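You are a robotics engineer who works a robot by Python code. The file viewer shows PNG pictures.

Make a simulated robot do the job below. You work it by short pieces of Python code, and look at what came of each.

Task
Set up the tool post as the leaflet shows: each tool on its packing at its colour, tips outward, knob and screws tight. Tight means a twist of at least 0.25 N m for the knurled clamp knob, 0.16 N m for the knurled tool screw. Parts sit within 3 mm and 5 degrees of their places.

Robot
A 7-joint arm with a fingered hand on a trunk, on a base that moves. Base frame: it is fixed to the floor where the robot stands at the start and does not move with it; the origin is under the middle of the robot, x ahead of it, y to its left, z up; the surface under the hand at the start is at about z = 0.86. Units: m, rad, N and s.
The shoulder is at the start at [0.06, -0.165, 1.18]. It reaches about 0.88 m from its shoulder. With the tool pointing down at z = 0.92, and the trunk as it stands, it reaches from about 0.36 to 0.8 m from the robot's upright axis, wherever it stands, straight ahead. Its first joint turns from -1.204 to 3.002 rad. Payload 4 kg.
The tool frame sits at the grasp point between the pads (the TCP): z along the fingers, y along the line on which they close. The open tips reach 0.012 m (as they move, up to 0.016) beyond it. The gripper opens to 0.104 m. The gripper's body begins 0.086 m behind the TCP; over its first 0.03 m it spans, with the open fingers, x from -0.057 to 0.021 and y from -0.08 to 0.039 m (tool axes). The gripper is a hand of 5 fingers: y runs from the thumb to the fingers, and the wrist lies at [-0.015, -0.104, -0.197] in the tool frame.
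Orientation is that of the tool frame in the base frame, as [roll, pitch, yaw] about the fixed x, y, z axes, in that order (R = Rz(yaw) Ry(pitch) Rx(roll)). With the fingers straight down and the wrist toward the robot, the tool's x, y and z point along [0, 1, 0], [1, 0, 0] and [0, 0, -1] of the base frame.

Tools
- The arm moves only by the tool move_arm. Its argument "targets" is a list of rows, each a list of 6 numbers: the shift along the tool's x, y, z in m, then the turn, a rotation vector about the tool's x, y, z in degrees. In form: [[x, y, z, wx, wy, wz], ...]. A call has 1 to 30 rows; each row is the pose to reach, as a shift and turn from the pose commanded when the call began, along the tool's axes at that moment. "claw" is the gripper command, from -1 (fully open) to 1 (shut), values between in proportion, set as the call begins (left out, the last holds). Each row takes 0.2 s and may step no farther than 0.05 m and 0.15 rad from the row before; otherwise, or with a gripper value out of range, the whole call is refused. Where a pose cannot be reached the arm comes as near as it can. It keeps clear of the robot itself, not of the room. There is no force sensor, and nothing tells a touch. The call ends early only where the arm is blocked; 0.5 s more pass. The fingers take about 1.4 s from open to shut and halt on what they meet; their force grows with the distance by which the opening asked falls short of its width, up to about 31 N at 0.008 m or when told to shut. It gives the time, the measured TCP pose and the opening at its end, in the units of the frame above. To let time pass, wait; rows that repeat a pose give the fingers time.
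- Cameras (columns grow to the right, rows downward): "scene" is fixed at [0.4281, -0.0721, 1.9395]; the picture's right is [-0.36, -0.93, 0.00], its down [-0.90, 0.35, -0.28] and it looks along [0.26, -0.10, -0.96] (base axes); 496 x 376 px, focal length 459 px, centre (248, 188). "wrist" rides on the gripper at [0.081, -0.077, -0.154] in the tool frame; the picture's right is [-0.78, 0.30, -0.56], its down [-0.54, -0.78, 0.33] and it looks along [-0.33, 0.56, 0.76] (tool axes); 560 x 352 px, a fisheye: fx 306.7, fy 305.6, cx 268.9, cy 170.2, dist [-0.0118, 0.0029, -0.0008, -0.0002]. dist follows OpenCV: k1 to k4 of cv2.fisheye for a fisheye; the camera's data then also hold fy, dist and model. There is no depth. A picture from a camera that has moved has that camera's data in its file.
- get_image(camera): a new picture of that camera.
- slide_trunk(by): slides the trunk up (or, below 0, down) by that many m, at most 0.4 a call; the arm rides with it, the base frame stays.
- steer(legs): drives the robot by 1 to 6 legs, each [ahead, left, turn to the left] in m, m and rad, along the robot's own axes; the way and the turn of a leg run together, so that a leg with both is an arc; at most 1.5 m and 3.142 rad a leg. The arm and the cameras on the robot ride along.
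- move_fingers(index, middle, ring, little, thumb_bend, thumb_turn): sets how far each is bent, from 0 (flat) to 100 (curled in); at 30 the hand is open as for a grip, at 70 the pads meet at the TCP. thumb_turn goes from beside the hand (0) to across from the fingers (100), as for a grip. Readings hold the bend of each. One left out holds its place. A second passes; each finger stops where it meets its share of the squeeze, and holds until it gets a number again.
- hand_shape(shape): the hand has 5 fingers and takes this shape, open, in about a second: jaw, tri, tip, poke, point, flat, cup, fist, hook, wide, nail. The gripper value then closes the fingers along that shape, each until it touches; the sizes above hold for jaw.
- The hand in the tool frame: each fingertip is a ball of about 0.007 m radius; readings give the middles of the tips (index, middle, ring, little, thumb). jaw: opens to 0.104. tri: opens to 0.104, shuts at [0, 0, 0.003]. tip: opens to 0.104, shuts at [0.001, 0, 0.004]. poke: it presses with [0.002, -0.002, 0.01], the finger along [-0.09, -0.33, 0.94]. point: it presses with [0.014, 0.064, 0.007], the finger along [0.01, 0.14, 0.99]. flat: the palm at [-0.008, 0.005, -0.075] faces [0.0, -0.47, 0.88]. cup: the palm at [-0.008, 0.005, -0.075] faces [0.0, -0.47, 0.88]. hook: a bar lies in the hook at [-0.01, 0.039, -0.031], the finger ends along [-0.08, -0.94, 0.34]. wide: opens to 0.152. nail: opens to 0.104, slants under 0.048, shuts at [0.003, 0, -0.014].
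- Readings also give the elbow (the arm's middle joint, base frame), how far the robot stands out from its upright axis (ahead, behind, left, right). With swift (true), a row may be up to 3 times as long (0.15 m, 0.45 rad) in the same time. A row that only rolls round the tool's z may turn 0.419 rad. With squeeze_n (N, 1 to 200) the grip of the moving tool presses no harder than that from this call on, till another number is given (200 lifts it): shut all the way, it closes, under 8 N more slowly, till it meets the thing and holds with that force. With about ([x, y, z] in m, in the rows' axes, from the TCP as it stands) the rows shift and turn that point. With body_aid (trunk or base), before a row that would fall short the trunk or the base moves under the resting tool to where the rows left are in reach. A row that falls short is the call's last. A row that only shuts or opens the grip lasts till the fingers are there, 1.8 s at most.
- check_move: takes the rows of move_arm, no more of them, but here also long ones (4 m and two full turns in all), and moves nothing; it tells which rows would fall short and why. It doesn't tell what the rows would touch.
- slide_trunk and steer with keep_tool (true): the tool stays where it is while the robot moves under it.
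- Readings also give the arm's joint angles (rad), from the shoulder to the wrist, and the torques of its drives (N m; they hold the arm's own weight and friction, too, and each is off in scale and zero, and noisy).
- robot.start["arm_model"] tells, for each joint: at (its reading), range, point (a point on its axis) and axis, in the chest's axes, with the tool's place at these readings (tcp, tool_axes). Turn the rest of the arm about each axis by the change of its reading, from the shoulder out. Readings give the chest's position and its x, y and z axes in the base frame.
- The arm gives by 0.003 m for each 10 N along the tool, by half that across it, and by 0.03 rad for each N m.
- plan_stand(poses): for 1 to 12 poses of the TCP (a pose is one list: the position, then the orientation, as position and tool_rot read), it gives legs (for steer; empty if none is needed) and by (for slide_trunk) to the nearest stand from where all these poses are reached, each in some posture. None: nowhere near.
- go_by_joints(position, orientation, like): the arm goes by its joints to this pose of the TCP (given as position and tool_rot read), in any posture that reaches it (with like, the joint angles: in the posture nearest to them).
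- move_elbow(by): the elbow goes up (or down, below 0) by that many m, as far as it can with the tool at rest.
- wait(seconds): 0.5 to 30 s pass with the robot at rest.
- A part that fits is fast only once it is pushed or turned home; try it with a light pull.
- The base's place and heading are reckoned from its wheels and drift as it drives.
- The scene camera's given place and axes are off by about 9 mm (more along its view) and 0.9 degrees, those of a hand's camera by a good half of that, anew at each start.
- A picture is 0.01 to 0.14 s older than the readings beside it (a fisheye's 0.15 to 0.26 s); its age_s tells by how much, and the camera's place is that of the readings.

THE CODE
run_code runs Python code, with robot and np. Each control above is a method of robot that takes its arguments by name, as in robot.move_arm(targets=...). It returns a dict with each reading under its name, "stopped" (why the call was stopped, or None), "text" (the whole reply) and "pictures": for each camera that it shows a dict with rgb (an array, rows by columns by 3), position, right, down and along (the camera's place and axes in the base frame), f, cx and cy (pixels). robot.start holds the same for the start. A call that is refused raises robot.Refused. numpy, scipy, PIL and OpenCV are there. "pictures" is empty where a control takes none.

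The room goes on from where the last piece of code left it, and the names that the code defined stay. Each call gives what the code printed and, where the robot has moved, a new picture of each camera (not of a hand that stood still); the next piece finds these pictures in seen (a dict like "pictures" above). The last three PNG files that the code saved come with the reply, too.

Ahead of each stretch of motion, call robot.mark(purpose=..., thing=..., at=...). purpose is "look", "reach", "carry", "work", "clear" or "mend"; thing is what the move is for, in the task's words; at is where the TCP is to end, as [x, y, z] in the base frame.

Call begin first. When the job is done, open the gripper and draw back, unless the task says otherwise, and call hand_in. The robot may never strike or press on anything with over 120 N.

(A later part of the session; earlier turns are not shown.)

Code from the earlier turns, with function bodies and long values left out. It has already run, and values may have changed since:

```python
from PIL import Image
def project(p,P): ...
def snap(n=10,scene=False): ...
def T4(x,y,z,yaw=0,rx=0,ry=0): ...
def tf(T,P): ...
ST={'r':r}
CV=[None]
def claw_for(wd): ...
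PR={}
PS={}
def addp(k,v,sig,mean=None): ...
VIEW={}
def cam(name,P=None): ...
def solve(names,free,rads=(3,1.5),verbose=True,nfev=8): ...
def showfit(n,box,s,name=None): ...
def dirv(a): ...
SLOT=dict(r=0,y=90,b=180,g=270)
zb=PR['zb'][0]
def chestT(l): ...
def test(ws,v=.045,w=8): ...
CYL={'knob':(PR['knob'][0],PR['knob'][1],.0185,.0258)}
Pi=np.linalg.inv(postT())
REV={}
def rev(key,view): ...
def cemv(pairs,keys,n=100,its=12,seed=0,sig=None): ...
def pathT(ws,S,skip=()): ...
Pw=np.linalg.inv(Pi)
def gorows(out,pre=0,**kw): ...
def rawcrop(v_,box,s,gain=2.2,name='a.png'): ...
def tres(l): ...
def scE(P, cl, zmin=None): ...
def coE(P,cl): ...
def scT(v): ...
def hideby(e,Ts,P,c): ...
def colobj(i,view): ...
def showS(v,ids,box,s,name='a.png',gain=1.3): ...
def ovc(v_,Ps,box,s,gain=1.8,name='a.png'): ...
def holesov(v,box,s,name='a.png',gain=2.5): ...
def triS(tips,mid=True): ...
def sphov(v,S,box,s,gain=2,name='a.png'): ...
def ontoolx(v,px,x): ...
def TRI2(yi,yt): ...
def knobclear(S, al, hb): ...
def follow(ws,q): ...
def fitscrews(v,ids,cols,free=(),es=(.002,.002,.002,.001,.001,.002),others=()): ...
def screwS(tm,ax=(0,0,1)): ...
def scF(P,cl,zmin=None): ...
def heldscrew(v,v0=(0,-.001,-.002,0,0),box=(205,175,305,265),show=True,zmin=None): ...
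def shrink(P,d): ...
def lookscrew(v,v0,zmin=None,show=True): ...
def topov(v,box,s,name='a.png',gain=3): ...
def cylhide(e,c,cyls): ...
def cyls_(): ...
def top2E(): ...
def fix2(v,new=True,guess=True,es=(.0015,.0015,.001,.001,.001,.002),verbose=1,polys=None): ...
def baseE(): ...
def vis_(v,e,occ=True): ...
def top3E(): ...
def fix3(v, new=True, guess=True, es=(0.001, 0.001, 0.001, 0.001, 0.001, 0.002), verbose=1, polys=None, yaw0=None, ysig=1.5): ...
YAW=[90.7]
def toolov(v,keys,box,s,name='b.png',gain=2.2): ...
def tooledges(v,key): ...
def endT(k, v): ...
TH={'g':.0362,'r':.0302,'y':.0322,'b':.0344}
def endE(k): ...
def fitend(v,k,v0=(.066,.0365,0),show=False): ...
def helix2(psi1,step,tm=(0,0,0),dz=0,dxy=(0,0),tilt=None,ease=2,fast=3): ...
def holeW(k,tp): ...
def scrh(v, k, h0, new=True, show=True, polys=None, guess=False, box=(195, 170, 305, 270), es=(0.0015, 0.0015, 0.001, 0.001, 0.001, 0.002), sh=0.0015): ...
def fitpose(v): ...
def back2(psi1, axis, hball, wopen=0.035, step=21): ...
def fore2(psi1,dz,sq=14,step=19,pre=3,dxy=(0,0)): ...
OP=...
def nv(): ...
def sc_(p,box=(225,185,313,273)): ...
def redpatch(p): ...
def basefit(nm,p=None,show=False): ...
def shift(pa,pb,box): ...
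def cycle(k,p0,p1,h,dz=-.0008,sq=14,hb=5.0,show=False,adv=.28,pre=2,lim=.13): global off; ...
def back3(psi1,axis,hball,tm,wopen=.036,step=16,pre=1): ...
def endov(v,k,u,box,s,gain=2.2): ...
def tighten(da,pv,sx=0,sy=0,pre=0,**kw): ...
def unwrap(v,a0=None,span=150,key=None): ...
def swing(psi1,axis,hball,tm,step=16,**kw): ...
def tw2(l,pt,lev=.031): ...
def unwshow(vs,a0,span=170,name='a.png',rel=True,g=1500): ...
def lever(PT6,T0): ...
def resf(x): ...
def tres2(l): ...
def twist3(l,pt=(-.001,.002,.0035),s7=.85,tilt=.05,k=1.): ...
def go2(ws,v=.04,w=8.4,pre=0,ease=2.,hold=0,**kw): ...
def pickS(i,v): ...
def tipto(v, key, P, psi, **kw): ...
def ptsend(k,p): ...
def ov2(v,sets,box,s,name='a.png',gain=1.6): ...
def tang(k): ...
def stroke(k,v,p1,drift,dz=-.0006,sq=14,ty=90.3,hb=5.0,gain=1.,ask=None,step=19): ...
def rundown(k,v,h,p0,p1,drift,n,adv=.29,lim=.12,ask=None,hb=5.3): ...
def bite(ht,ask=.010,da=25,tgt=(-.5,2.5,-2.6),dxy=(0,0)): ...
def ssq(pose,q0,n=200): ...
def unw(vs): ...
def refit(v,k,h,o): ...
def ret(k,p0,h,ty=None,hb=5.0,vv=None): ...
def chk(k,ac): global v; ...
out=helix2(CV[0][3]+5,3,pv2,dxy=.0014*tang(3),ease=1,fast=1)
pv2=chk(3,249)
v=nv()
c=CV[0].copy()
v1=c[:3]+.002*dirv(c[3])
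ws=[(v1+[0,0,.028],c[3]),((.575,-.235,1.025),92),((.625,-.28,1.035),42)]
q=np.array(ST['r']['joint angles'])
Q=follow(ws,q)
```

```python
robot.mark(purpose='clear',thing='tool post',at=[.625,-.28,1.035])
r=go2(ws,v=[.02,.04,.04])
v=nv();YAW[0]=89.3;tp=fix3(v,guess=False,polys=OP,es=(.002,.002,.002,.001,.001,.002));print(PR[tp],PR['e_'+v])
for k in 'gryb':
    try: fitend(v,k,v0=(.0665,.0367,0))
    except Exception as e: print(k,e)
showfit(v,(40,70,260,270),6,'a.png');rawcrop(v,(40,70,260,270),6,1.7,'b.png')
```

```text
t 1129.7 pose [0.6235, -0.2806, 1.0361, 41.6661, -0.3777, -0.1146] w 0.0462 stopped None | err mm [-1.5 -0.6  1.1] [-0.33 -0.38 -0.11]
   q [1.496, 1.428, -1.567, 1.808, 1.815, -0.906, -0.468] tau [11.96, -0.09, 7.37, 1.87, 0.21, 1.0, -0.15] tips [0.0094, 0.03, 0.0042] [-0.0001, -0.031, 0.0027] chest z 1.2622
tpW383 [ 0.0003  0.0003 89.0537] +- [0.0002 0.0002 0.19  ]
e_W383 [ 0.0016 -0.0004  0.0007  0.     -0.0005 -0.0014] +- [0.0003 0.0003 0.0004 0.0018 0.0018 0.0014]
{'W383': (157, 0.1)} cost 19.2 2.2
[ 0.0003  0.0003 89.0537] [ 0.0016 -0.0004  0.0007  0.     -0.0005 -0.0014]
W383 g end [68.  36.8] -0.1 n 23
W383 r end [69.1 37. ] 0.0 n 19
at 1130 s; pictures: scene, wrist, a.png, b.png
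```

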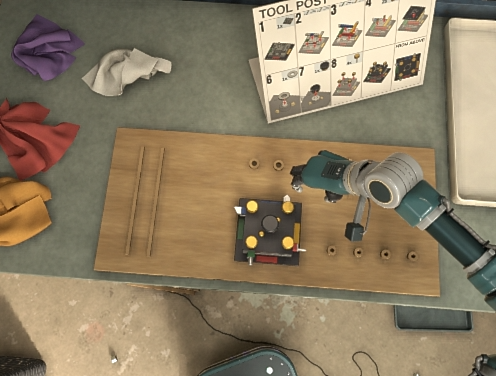

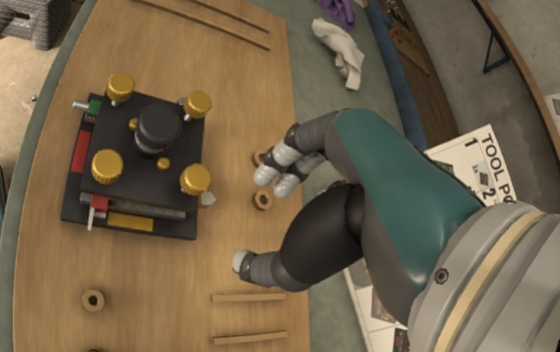

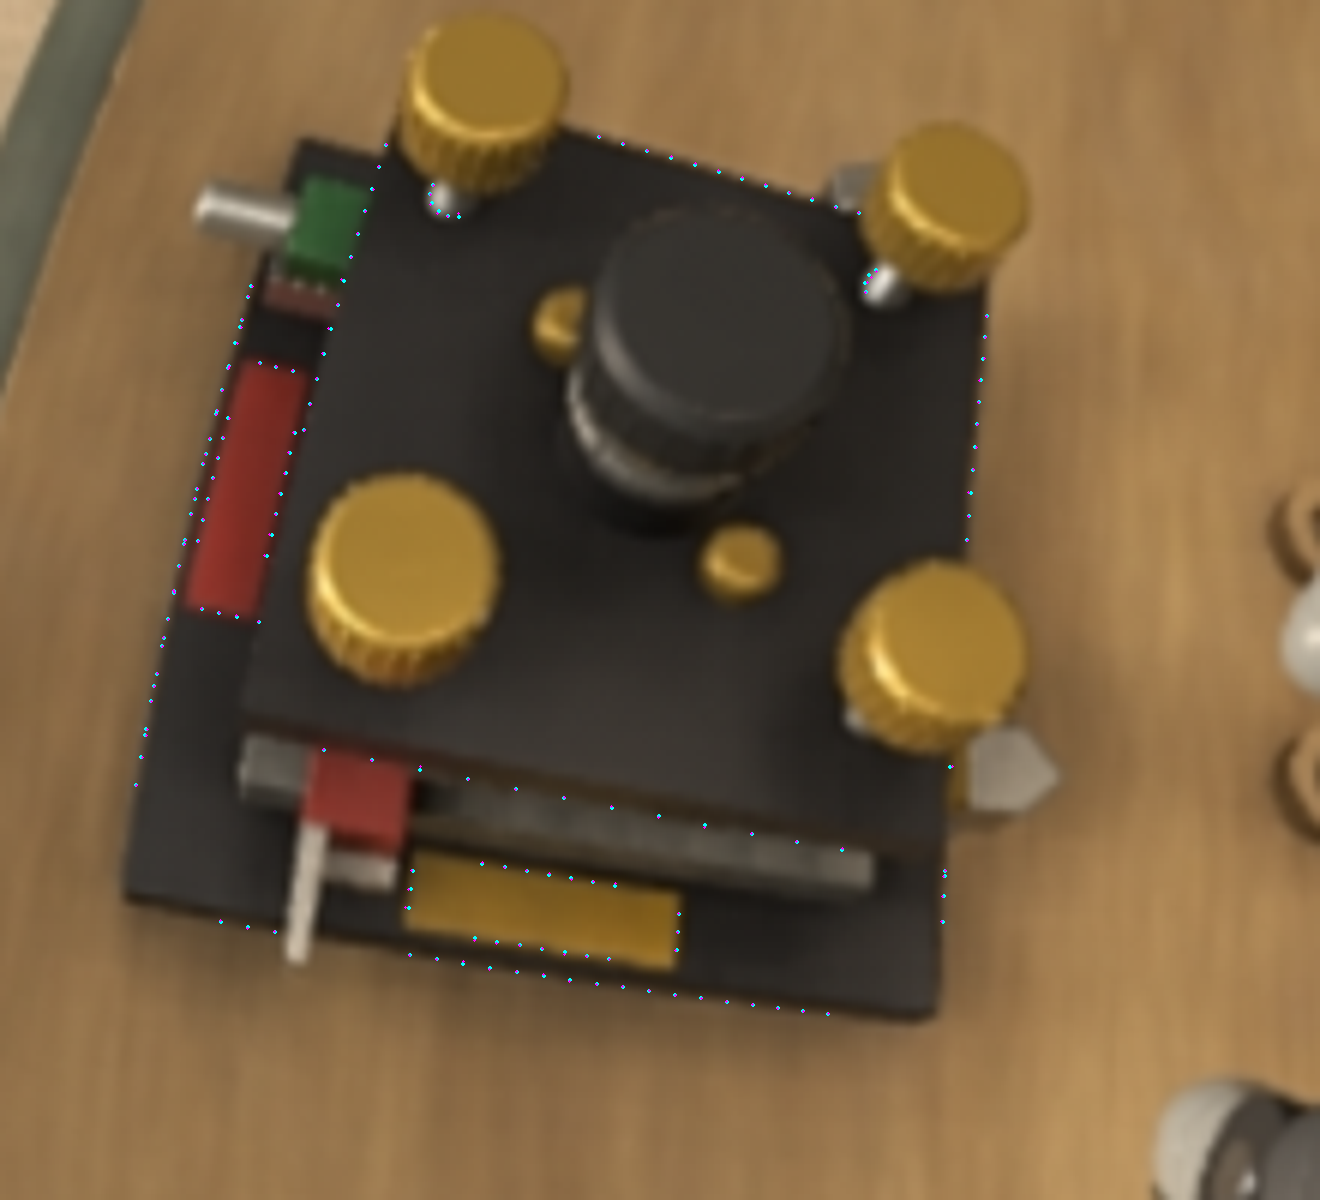

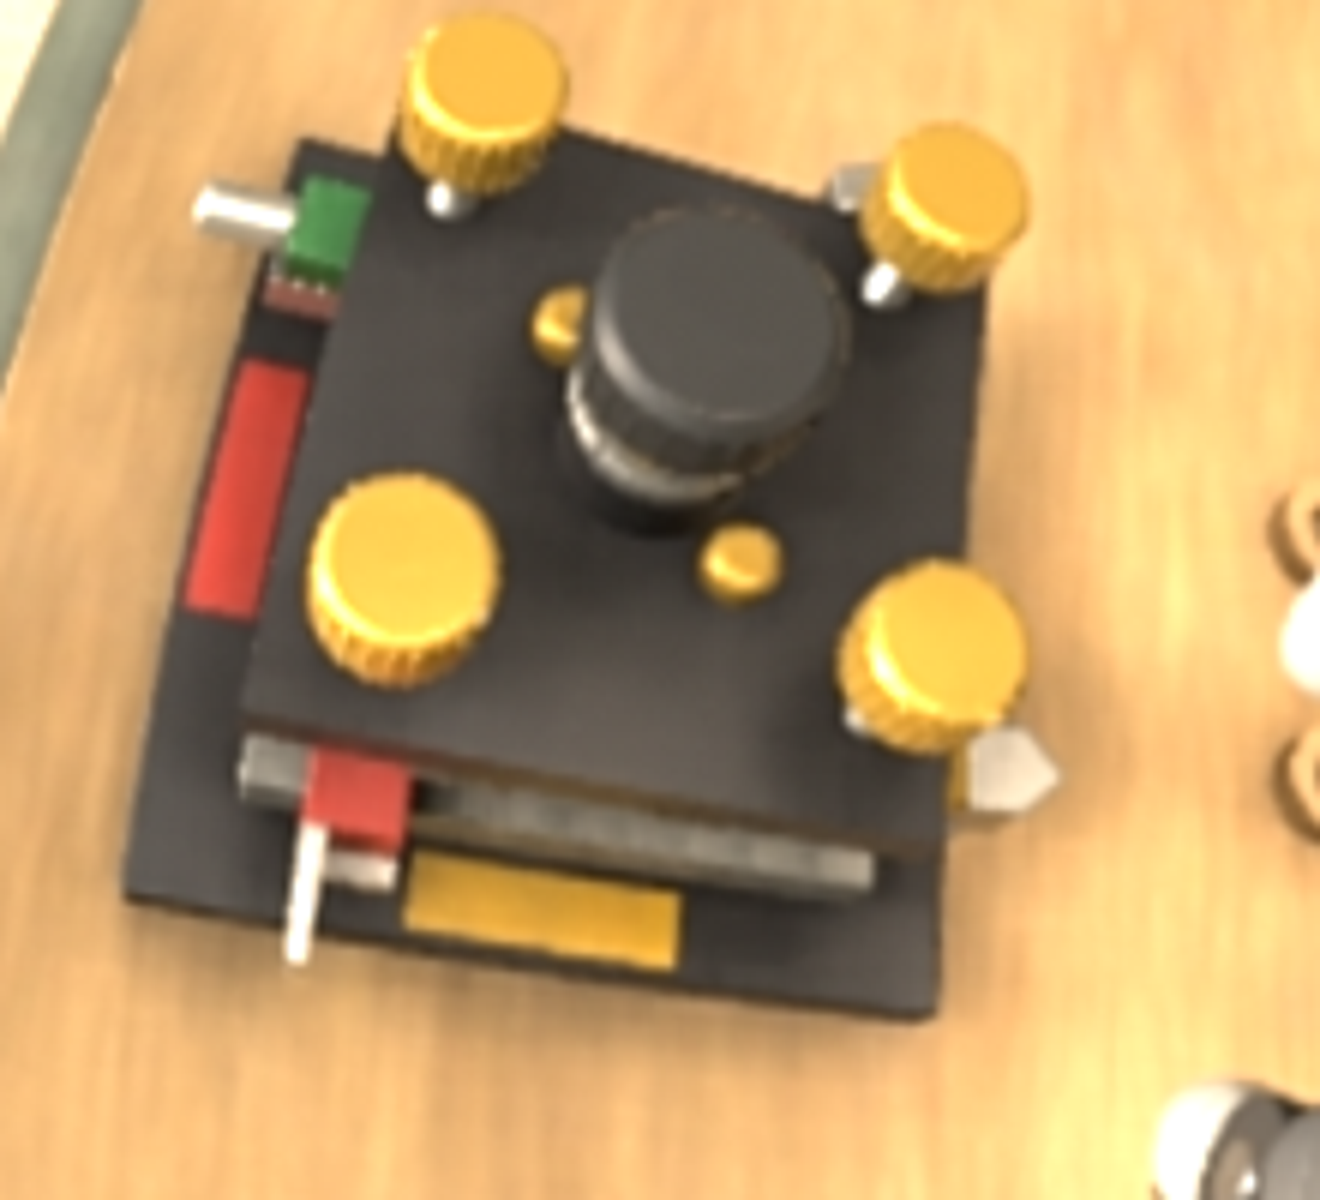

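```python
ovc(v,[(ptsend('r',[.0658,.0365,0]),'cyan'),(ptsend('g',[.068,.0368,0]),'cyan'),(ptsend('y',[.066,.0365,0]),'cyan')],(60,80,230,245),8,1.5,'a.png')
for vv in ['W346','W350','W352','W353','W354','W343','W344']:
    for k in 'y':
        try: fitend(vv,k,v0=(.0665,.0367,0))
        except Exception as e: print(k,e)
for vv in ['W311','W322','W324','W325']:
    try: fitend(vv,'b',v0=(.0665,.0367,0))
    except Exception as e: print(k,e)
base=list(VIEW[v]['objs'])
for k in range(4):
    H=holeW(k,PR[tp]);key='fin%d'%k;addp(key,[H[0],H[1],zb+.0975],[.0004,.0004,.003])
    REV[key]=((lambda P,w,key=key:T4(*P[key],0)),(lambda P,cl:scF(P,cl,zmin=-.033)));o_=rev(key,v);cemv([(v,o_)],[key],n=50,its=8,sig=[.0003,.0003,.0012]);VIEW[v]['objs']=base+[o_];solve([v],[key],(1.5,1.2),verbose=0)
    print(k,'head',(tf(Pi,PR[key])*1000).round(1),'nominal',(tf(Pi,holeW(k,[0,0,90]))*1000).round(1)[:2])
VIEW[v]['objs']=base
print([k for k in PR if k.lower().startswith(('kn','pin','pa','pb','wa'))][:40])
```

```text
W346 y end [66.1 35.9] 0.0 n 23
W350 y end [66.1 37. ] 0.0 n 23
W352 y end [66.  36.8] -0.3 n 25
W353 y end [66.3 36.2] 0.3 n 23
W354 y end [66.2 36.2] 0.1 n 17
W343 y end [65.6 36.2] -0.1 n 19
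W344 y end [65.6 36.1] 0.0 n 21
W311 b end [66.5 37.3] -0.1 n 24
W322 b end [66.7 37.3] -0.1 n 22
W324 b end [67.3 37.2] -0.1 n 11
W325 b end [67.2 37.4] -0.2 n 13
0 head [ 41.5 -36.8  96.9] nominal [ 42.2 -36.5]
1 head [37.3 41.8 98.1] nominal [36.5 42.2]
2 head [-41.2  37.4  97.7] nominal [-42.2  36.5]
3 head [-36.9 -41.6  98.1] nominal [-36.5 -42.2]
['knob', 'pin1', 'pin2', 'pinA', 'pinB', 'wa', 'KN', 'kn0']
at 1130 s; pictures: a.png
```

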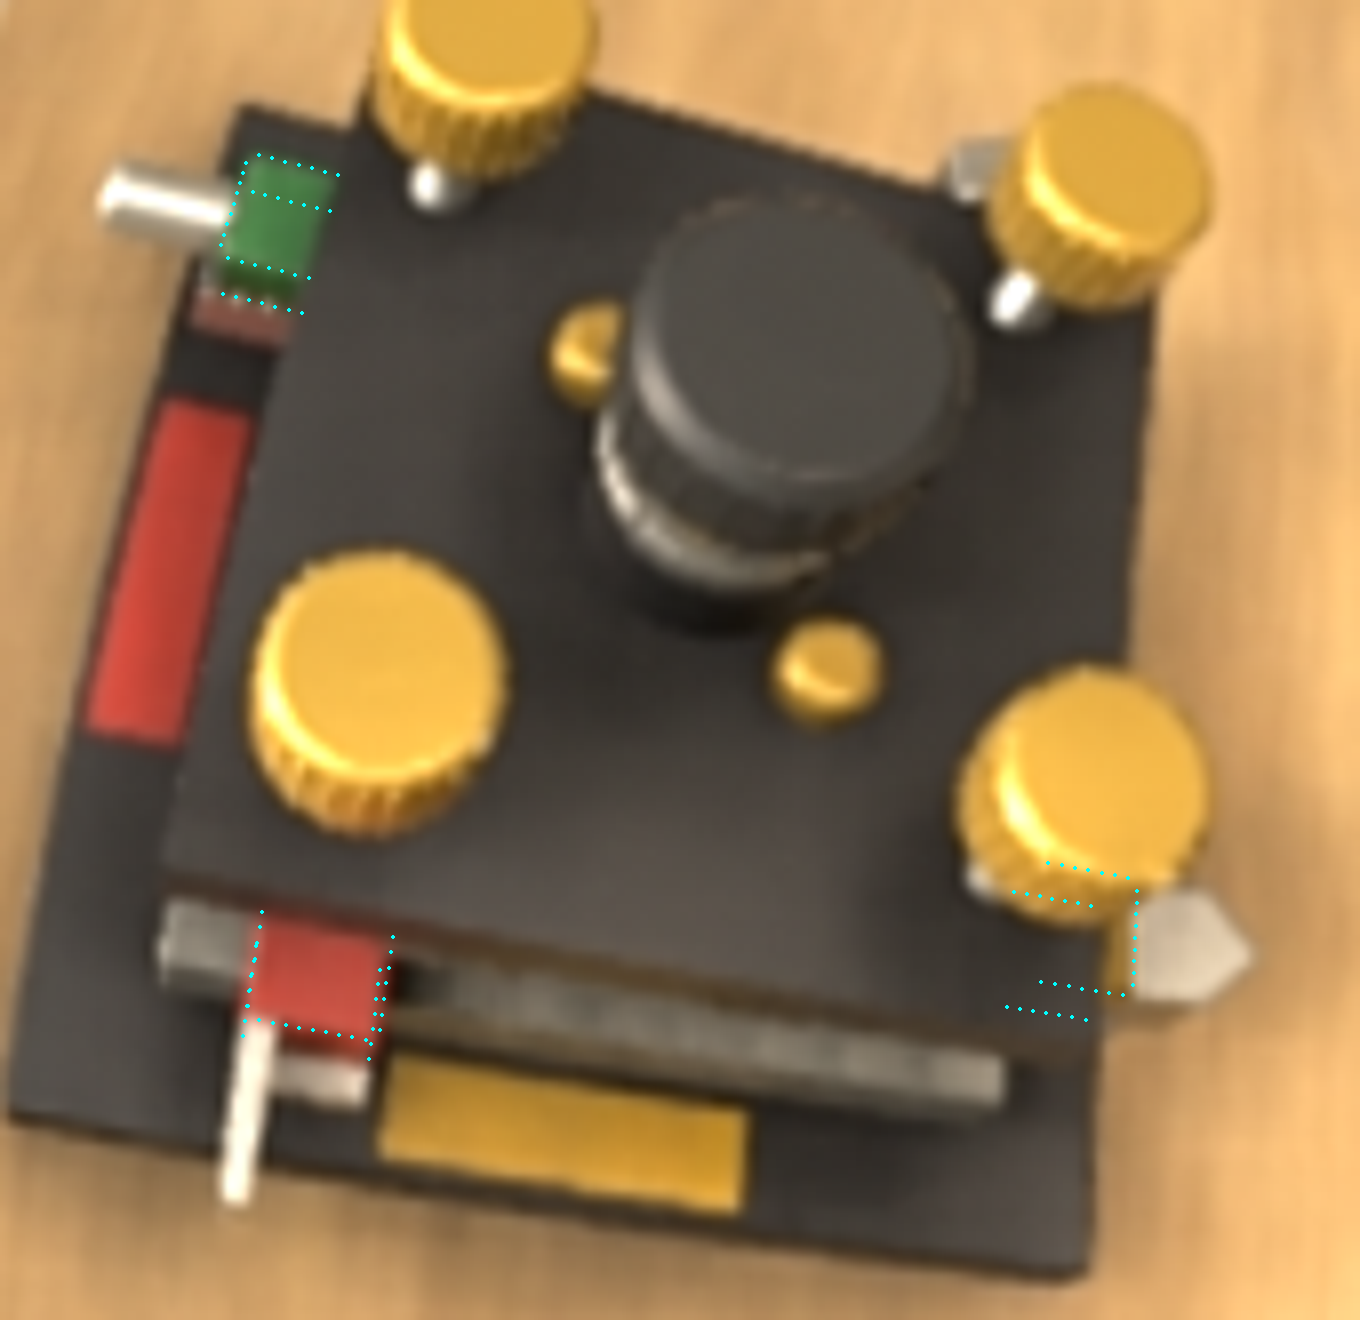

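```python
print(TH,SLOT);print({k:PR[k] for k in PR if len(k)<=4 and not k.startswith(('e_','W'))})
print([k for k in REV if not k.startswith(('sh','hs','fin'))])
```

```text
'h37': array([ 0.0015, -0.    , -0.0051, -1.1848, -7.988 , -8.3808]), 'h38': array([  0.0016,  -0.0014,  -0.006 ,   0.    ,  -2.    , -13.    ]), 'h39': array([  0.0007,  -0.0005,  -0.0033,   1.121 ,  -3.0129, -18.3299]), 'h40': array([  0.0011,  -0.0007,  -0.0039,   0.4635,  -2.4876, -22.3462]), 'h41': array([ 0.0012, -0.0001, -0.0041,  0.2068, -1.5041, -8.1971]), 'yp2': array([  0.9292,   0.0655, -18.3964]), 'LR': array([0.1898, 0.327 , 0.2767, 0.0077, 0.0074]), 'h48': array([  0.0042,   0.0004,  -0.0011,   2.315 ,  -5.5317, -21.5394]), 'h49': array([  0.0031,  -0.0007,  -0.0005,  -1.2429,  -0.86  , -32.2642]), 'h50': array([  0.0024,  -0.0002,   0.0002,   3.326 ,  -3.6706, -38.5975]), 'h51': array([  0.0022,  -0.0003,   0.    ,   2.6671,  -3.7637, -38.2652]), 'h52': array([  0.0022,  -0.0003,  -0.0001,   2.3799,  -3.6735, -38.1744]), 'h53': array([ 0.0053, -0.0001, -0.0014,  2.6878, -1.2109, -9.0034]), 'bp2': array([ 0.7664,  0.0156, -9.3757]), 'h58': array([ 0.0074, -0.0012,  0.0101,  4.6175,  9.5238, -6.3151]), 'bp3': array([  0.7636,   0.0138, -11.045 ]), 'bp4': array([  0.7657,   0.0128, -10.8478]), 'bp5': array([  0.7644,   0.0131, -11.1887]), 'bp6': array([  0.7787,  -0.0057, -12.6471]), 'h64': array([ 0.017 , -0.0001, -0.0041,  1.1937,  2.1361, -4.6586]), 'h65': array([ 0.018 , -0.0016, -0.0041, -4.0543,  3.2352, -4.2036]), 'h66': array([ 0.0195, -0.0022, -0.0041, -4.2014,  3.5477, -3.2241]), 'h67': array([ 0.0192, -0.0024, -0.0046, -4.4629,  3.3621, -2.0053]), 'TG': array([0.0883, 0.01  , 0.008 , 0.0158]), 'gth': array([0.0094]), 'bth': array([0.0115]), 'yth': array([0.0134]), 'rth': array([0.0155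]), 'yt': array([  0.7739,   0.0841, -18.9796]), 'gt': array([  0.7277,  -0.345 , -66.0262]), 'rt': array([  0.5489,  -0.4497, -58.6979]), 'bt': array([  0.5841,  -0.5571, -50.3511]), 'gt2': array([  0.7276,  -0.344 , -66.3293]), 'gt3': array([  0.7361,  -0.3327, -67.1993]), 'gt4': array([  0.7494,  -0.3301, -66.9602]), 'h78': array([ 0.0203, -0.0008, -0.0057,  3.2891, -0.0947, -5.9915]), 'h79': array([ 0.0206, -0.0014, -0.0054,  2.0988,  1.9943, -5.3515]), 'h80': array([ 0.0204, -0.0015, -0.0051,  2.0554,  2.4238, -4.8557]), 'h81': array([ 0.0203, -0.0019, -0.0051,  1.0956,  1.155 , -4.7139]), 'g6': array([ 0.0236,  0.0358,  0.0093,  1.9838, -0.4506, -0.4547]), 'rt2': array([  0.5502,  -0.447 , -58.396 ]), 'h86': array([ 0.021 , -0.0005, -0.0012, -4.2914,  1.5846, -6.0983]), 'h87': array([ 0.0206,  0.0012,  0.0002,  2.4002,  2.6456, -8.6805]), 'h88': array([  0.02  ,   0.0013,   0.0013,   2.7586,   3.2201, -10.5288]), 'h89': array([ 0.0202,  0.0016, -0.0003,  2.6943,  3.5865, -5.5359]), 'KG': array([0.0188, 0.0253, 0.0183, 0.0249, 0.0125, 0.0121]), 'knob': array([0.823 , 0.1284]), 'yt2': array([  0.7739,   0.0841, -19.0796]), 'yt3': array([  0.7737,   0.0827, -19.7926]), 'yt4': array([  0.7721,   0.0794, -15.2353]), 'h95': array([  0.0169,   0.0051,   0.0097,   0.204 ,  -1.3252, -23.6074]), 'yt5': array([  0.7738,   0.078 , -16.1512]), 'yt6': array([  0.7744,   0.0841, -17.5228]), 'h99': array([ 0.0101,  0.0039, -0.0008,  5.7776, -0.7368, -6.6861]), 'h100': array([ 0.0101,  0.0036, -0.0006,  3.8656, -1.1251, -6.1224]), 'h101': array([ 0.01  ,  0.0039, -0.0004,  3.7353, -1.5669, -6.0597]), 'h102': array([ 0.0101,  0.0039, -0.0008,  5.2829, -1.3428, -4.2743]), 'drB': array([-0.0005, -0.0007,  0.0029]), 'bt2': array([  0.5898,  -0.5517, -46.1191]), 'TR': array([ 0.1493,  0.1886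, -0.3144, -0.2943,  0.0074]), 'bt3': array([  0.5923,  -0.5489, -41.7727]), 'bt4': array([  0.5841,  -0.5571, -50.3511]), 'bt5': array([  0.583 ,  -0.5574, -50.2723]), 'h112': array([ 0.0196,  0.0019, -0.0044,  6.525 , -0.7604, -6.628 ]), 'h113': array([ 0.0202,  0.0011, -0.0023,  0.1372,  2.6246, -5.1228]), 'h114': array([ 0.0206,  0.0004, -0.0034, -0.1178,  2.9966, -4.5186]), 'h115': array([ 0.0204, -0.0008, -0.0072,  0.3214,  1.811 ,  1.2245]), 'pin1': array([ 0.7773, -0.2073]), 'pin2': array([ 0.7515, -0.2622]), 'PNG': array([0.006 , 0.0337, 0.0016, 0.0132, 0.0097, 0.0077]), 'pinA': array([ 0.0172, -0.0168,  0.017 ]), 'pinB': array([-0.0168,  0.0175,  0.0195]), 'SG': array([0.0078, 0.0764, 0.0055, 0.0913, 0.0016]), 'ply': array([-0.0177,  0.0058, 90.6993,  0.0561, -0.1093]), 'plF': array([ -0.0132,   0.1376,   0.0058, -14.3862,  -5.2904,  -1.4288]), 'btF': array([   0.0522,    0.1174,    0.0155, -113.1199,   10.4936,  -15.7198]), 'bpF': array([  0.0382,   0.0838,   0.0167, -90.2624,   0.7962, -21.1294]), 'plR': array([-0.0351,  0.3017,  0.0074, -3.1762,  0.0358, -0.0898]), 'h171': array([ 0.0148,  0.0009, -0.0044,  4.0858,  0.2174, -5.7572]), 'h172': array([ 0.0153,  0.0007, -0.0045,  1.6324,  0.6983, -1.5056]), 'bt6': array([ 0.6539, -0.0211, 66.733 ]), 'h175': array([ 0.0395, -0.0004, -0.0074, -1.0575,  5.9271,  1.7333]), 'h176': array([ 0.0144, -0.0018, -0.0089, -1.503 ,  3.5885, -2.3587]), 'h177': array([ 0.0138, -0.0025, -0.009 , -3.7242,  3.5968, -2.6814]), 'h178': array([ 0.0155, -0.0019, -0.0089, -1.0702,  2.5825, -2.6953]), 'h179': array([-0.0014, -0.0024, -0.0104,  3.4527,  2.3791, -7.203 ]), 'h180': array([ 0.0003, -0.0013, -0.0081,  2.0596,  0.9661,  9.8489]), 'h182': array([ 0.0397, -0.0026, -0.0068, -4.4037,  4.3244,  0.4588]), 'h183': array([ 0.0397,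 -0.0011, -0.0073, -2.4271,  0.0234,  1.7765]), 'h184': array([ 0.0389, -0.0012, -0.0069, -2.7859,  0.0699,  1.4309]), 'h185': array([ 0.0397, -0.0017, -0.0072, -3.3702, -0.1804,  1.6582]), 'h186': array([ 0.039 , -0.0012, -0.0064, -3.1118,  0.9444,  1.1618]), 'h187': array([ 0.0384, -0.0015, -0.0054, -3.5306,  1.6334, -1.2358]), 'h188': array([ 0.0382, -0.0013, -0.0063, -3.5379,  1.7544, -0.0894]), 'bt7': array([ 0.6542, -0.0211, 71.3945]), 'h191': array([ 0.0259,  0.0005, -0.0022,  0.3841,  1.5932, -2.    ]), 'h192': array([ 0.0255,  0.0001, -0.0028,  2.0819,  2.4608, -3.8337]), 'h193': array([ 0.0256, -0.001 , -0.0048,  2.7418,  2.1325, -3.4082]), 'h194': array([ 0.0264, -0.0027, -0.0082,  0.3428,  4.0275,  2.3206]), 'plS': array([-0.0175,  0.2958,  0.0075,  9.2518,  0.11  , -0.0196]), 'plT': array([-0.0179,  0.3014,  0.0074, 10.4716, -0.007 , -0.0701]), 'plU': array([-0.0121,  0.2826,  0.0074, 10.3798,  0.    ,  0.    ]), 'plV': array([-0.0117,  0.2829,  0.0074, 10.6146, -0.0349, -0.0534]), 'plW': array([-0.0159,  0.275 ,  0.0075, 12.8194, -0.1202,  0.039 ]), 'plX': array([-0.0548,  0.2935,  0.0084, 12.632 , -0.3141, -0.2786]), 'plY': array([-0.0709,  0.3011,  0.0074, 13.1805,  0.    ,  0.    ]), 'wa': array([ 0.3823, -0.4712]), 'top': array([ 0.0001,  0.0003,  0.05  , 90.7701, -0.0498, -0.0201]), 'KN': array([0.0166, 0.0272, 0.0188, 0.0248, 0.0126, 0.0125]), 'kn0': array([0.8235, 0.1284]), 'SC': array([0.0126, 0.0013, 0.0137, 0.0041]), 'CO': array([0.0108, 0.0143, 0.0054]), 'co1': array([ 0.5113, -0.299 ]), 'sc1': array([ 0.5088, -0.2925,  0.9199, -9.9379, -2.9935]), 'co2': array([ 0.4853, -0.3553]), 'sc2': array([ 0.4851, -0.3551,  0.9203,  0.9347, -0.4725]), 'co3': array([ 0.4591, -0.4114]), 'sc3': array([ 0.4587, -0.4111,  0.9211,  0.3146,  0.5912]), 'co4': array([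 0.4329, -0.4674]), 'sc4': array([ 0.433 , -0.4669,  0.9202, -0.4423,  1.627 ]), 'SS': array([0.0507, 0.0012]), 'bsS0': array([-0.0005, -0.0003, -0.2197]), 'bsS4': array([-0.0004, -0.0008, -0.0898]), 'bsS7': array([-0.0003, -0.001 , -0.4823]), 'bsS9': array([-0.0006, -0.0003, -0.0159]), 'bsSa': array([-0.0031,  0.0005,  0.2349]), 'bsSb': array([-0.0031,  0.0002,  0.0979]), 'bsSc': array([-0.0031, -0.0002, -0.3822]), 'fin0': array([ 0.6291, -0.2286,  0.9664]), 'fin1': array([ 0.6588, -0.1557,  0.9676]), 'fin2': array([ 0.5859, -0.1262,  0.9672]), 'fin3': array([ 0.5561, -0.1994,  0.9676])}
['pin1', 'pin2', 'hp124', 'hp125', 'hp126', 'hp127', 'hp128', 'hp129', 'pinA', 'pinB', 'stud', 'hp137', 'hp138', 'hp139', 'hp140', 'ply', 'hp151', 'hp152', 'hp153', 'hp154', 'hp155', 'wa', 'hw240', 'kn0', 'hk248', 'hk250', 'hk251', 'hk252', 'khW253', 'khW251', 'khW250', 'khW254', 'khW255', 'khW256', 'khW257', 'khW258', 'khW259', 'sc1', 'sc2', 'sc3', 'sc4']
at 1130 s; pictures: none, as the robot has not moved
```

```python
print({k:(PR[k]).round(4) for k in PR if k.startswith('khW')})
key='khF';addp(key,PR['khW259'],PS['khW259'][1]);f0,f1=REV['khW259'];print(PS['khW259'])
import inspect
def circ3(R,h,n=60,c=(0,0)):
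    a=np.linspace(0,2*np.pi,n);return np.array([tf(Pw,[c[0]+R*np.cos(x),c[1]+R*np.sin(x),h]) for x in a])
ovc(v,[(circ3(.0166,.1075),'cyan'),(circ3(.0188,.1055),'magenta'),(circ3(.005,.0683,20,PR['pinA'][:2]),'cyan'),(circ3(.005,.0683,20,PR['pinB'][:2]),'cyan')],(120,95,195,180),13,2.2,'a.png')
def pkend(k,e,hs):
    T=endT(k,[e,.0365,0]);return np.array([tf(T,[0,y,h]) for y in np.linspace(-.008,.008,9) for h in hs]+[tf(T,[x,s*.008,h]) for x in np.linspace(0,.012,7) for s in(-1,1) for h in hs])
print(TH)
ims=[]
for vv in ['W262','W308','W357']:
    P_=pkend('g',.066,[TH['g']]);uv=project(cam(vv),P_).mean(0).round().astype(int);b=(uv[0]-22,uv[1]-22,uv[0]+22,uv[1]+22)
    ims.append(ovc(vv,[(P_,'cyan'),(pkend('g',.066,[TH['g']-PR['gth'][0]]),'yellow')],b,13,1.8,None))
W=Image.new('RGB',(572*3,572))
for i,im in enumerate(ims): W.paste(im,(572*i,0))
W.save('b.png')
```

```text
{'khW253': array([ 0.0001, -0.    ,  0.0863]), 'khW251': array([ 0.0001, -0.0001,  0.0887]), 'khW250': array([ 0.    , -0.0001,  0.0884]), 'khW254': array([-0.    ,  0.0002,  0.0876]), 'khW255': array([ 0.0001, -0.0001,  0.0849]), 'khW256': array([ 0.0001, -0.    ,  0.0825]), 'khW257': array([ 0.    , -0.0001,  0.0814]), 'khW258': array([-0.0001, -0.    ,  0.0812]), 'khW259': array([-0.    , -0.    ,  0.0815])}
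(array([0.   , 0.   , 0.081]), array([0.0003, 0.0003, 0.004 ]))
{'g': 0.0362, 'r': 0.0302, 'y': 0.0322, 'b': 0.0344}
at 1130 s; pictures: a.png, b.png
```

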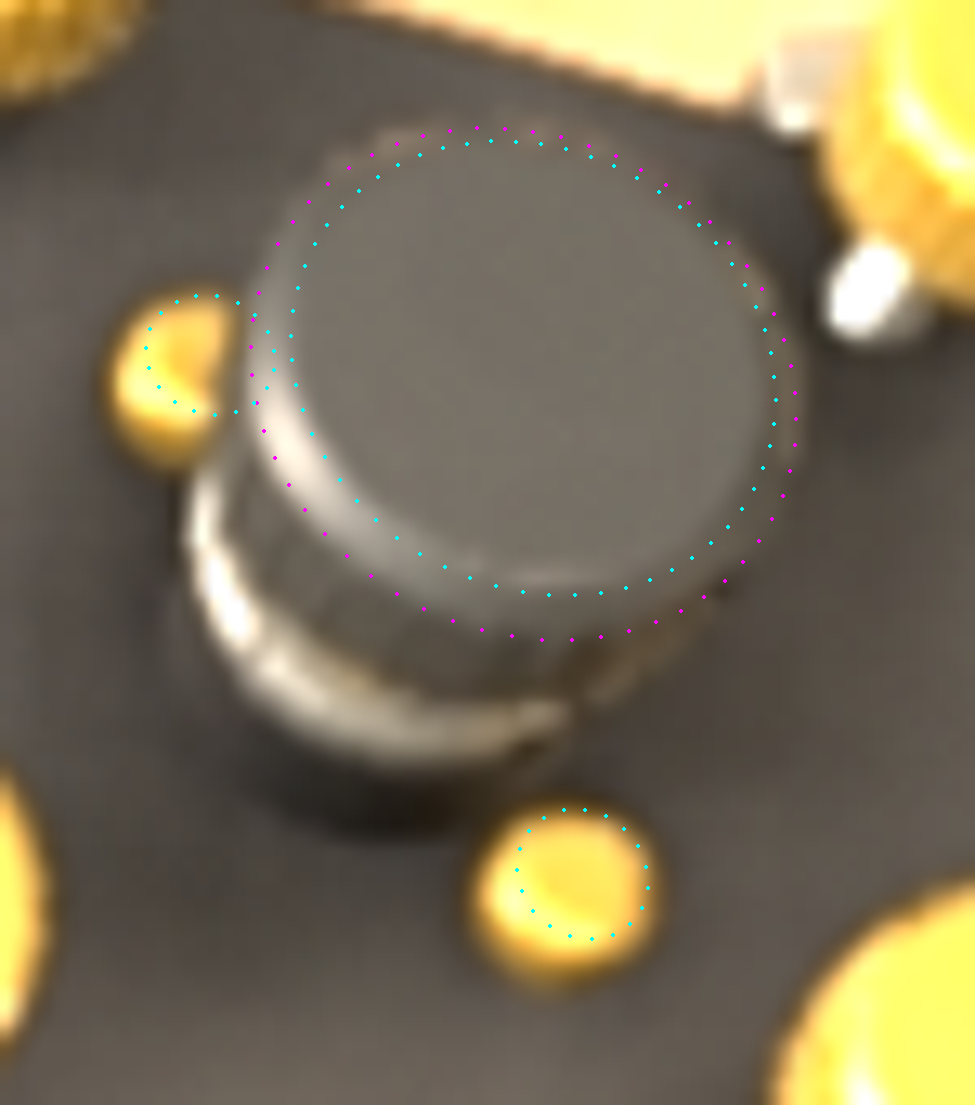

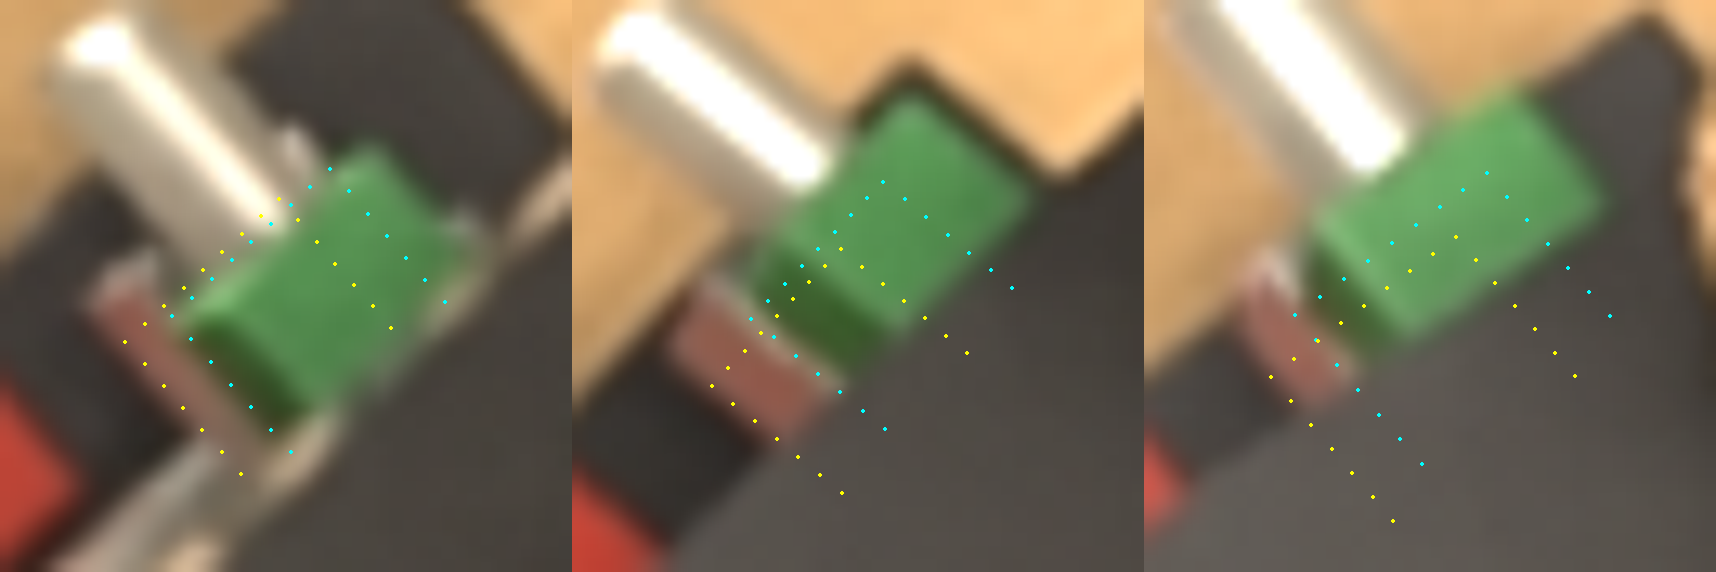

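```python
c=CV[0].copy();ws=[((.60,-.22,1.12),42)]
q=np.array(ST['r']['joint angles']);Ci=np.linalg.inv(chestT(ST['r']));Q=follow(ws,q);print(Q[-1].round(2),Q[:,1].max())
if Q[:,1].max()>1.5:
    ws=[((.625,-.20,1.11),42)];Q=follow(ws,q);print(Q[-1].round(2),Q[:,1].max())
robot.mark(purpose='clear',thing='tool post',at=[float(x) for x in ws[0][0]])
r=go2(ws,v=.025,claw=-1)
p=snap(12,True);a=p['rgb'][170:290,205:335];Image.fromarray(a).resize((130*8,120*8),Image.BICUBIC).save('a.png')
```

```text
[ 1.36  1.4  -1.16  1.98  1.73 -1.13 -0.18  0.  ] 1.4270669655315131
t 1131.3 pose [0.5991, -0.2199, 1.1215, 41.8951, -0.2631, -0.1146] w 0.1037 stopped None | err mm [-0.9  0.1  1.5] [-0.1  -0.26 -0.11]
   q [1.618, 1.415, -1.44, 2.0, 1.752, -1.087, -0.175] tau [11.79, -2.2, 7.2, 0.43, 0.2, 0.93, -0.14] tips [0.0085, 0.0584, 0.0027] [0.0004, -0.0597, 0.0026] chest z 1.2622
at 1131 s; pictures: scene, wrist, a.png
```

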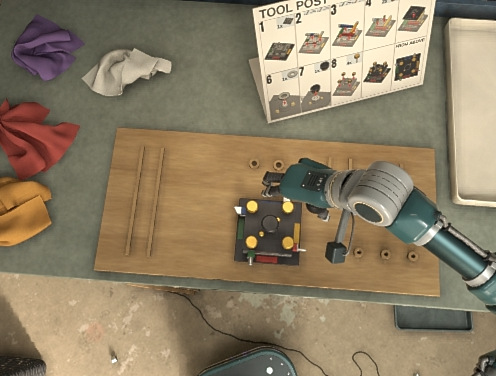

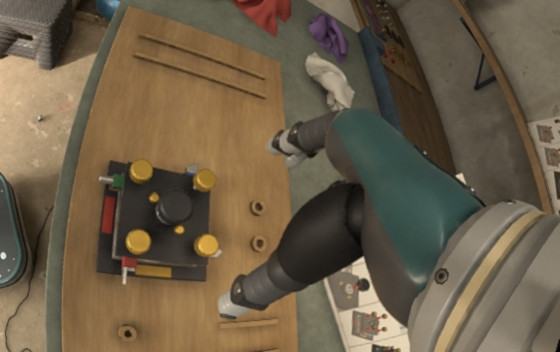

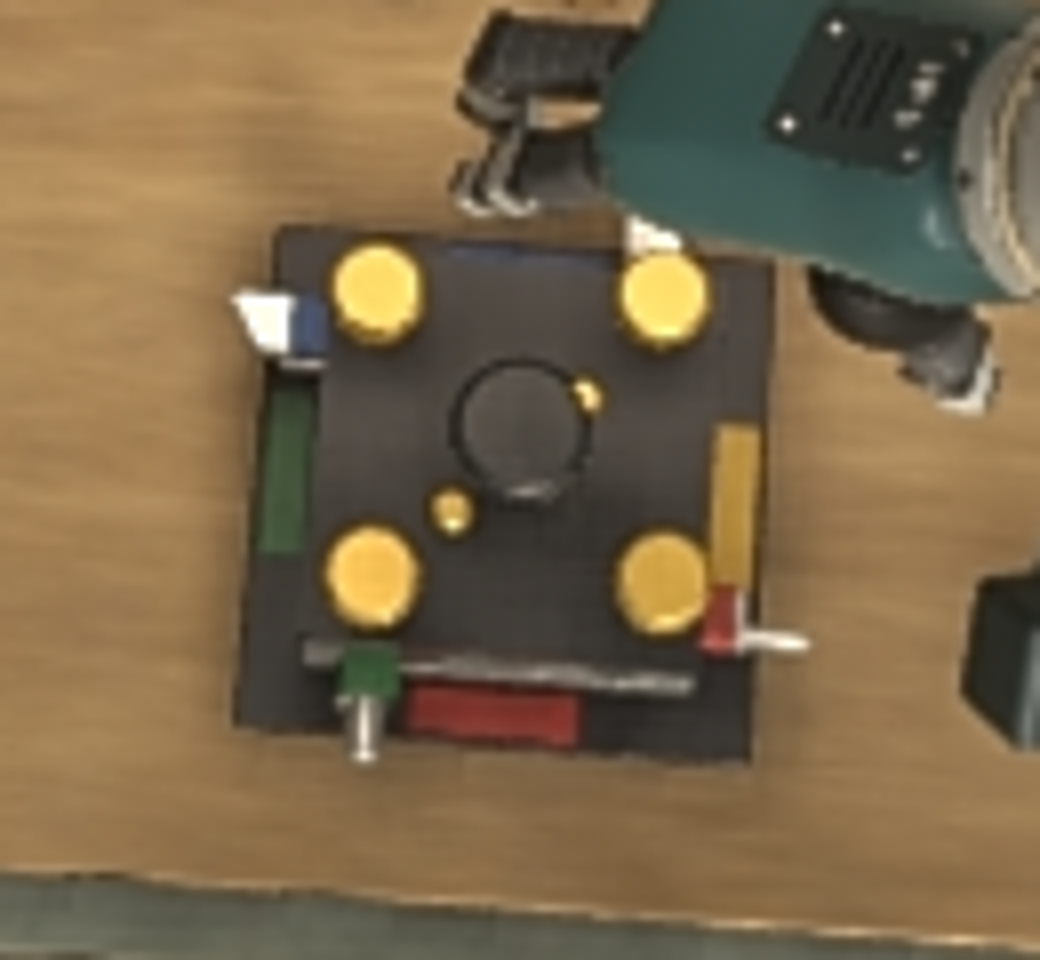

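Request:
hand_in()

```text
Handed in.
```

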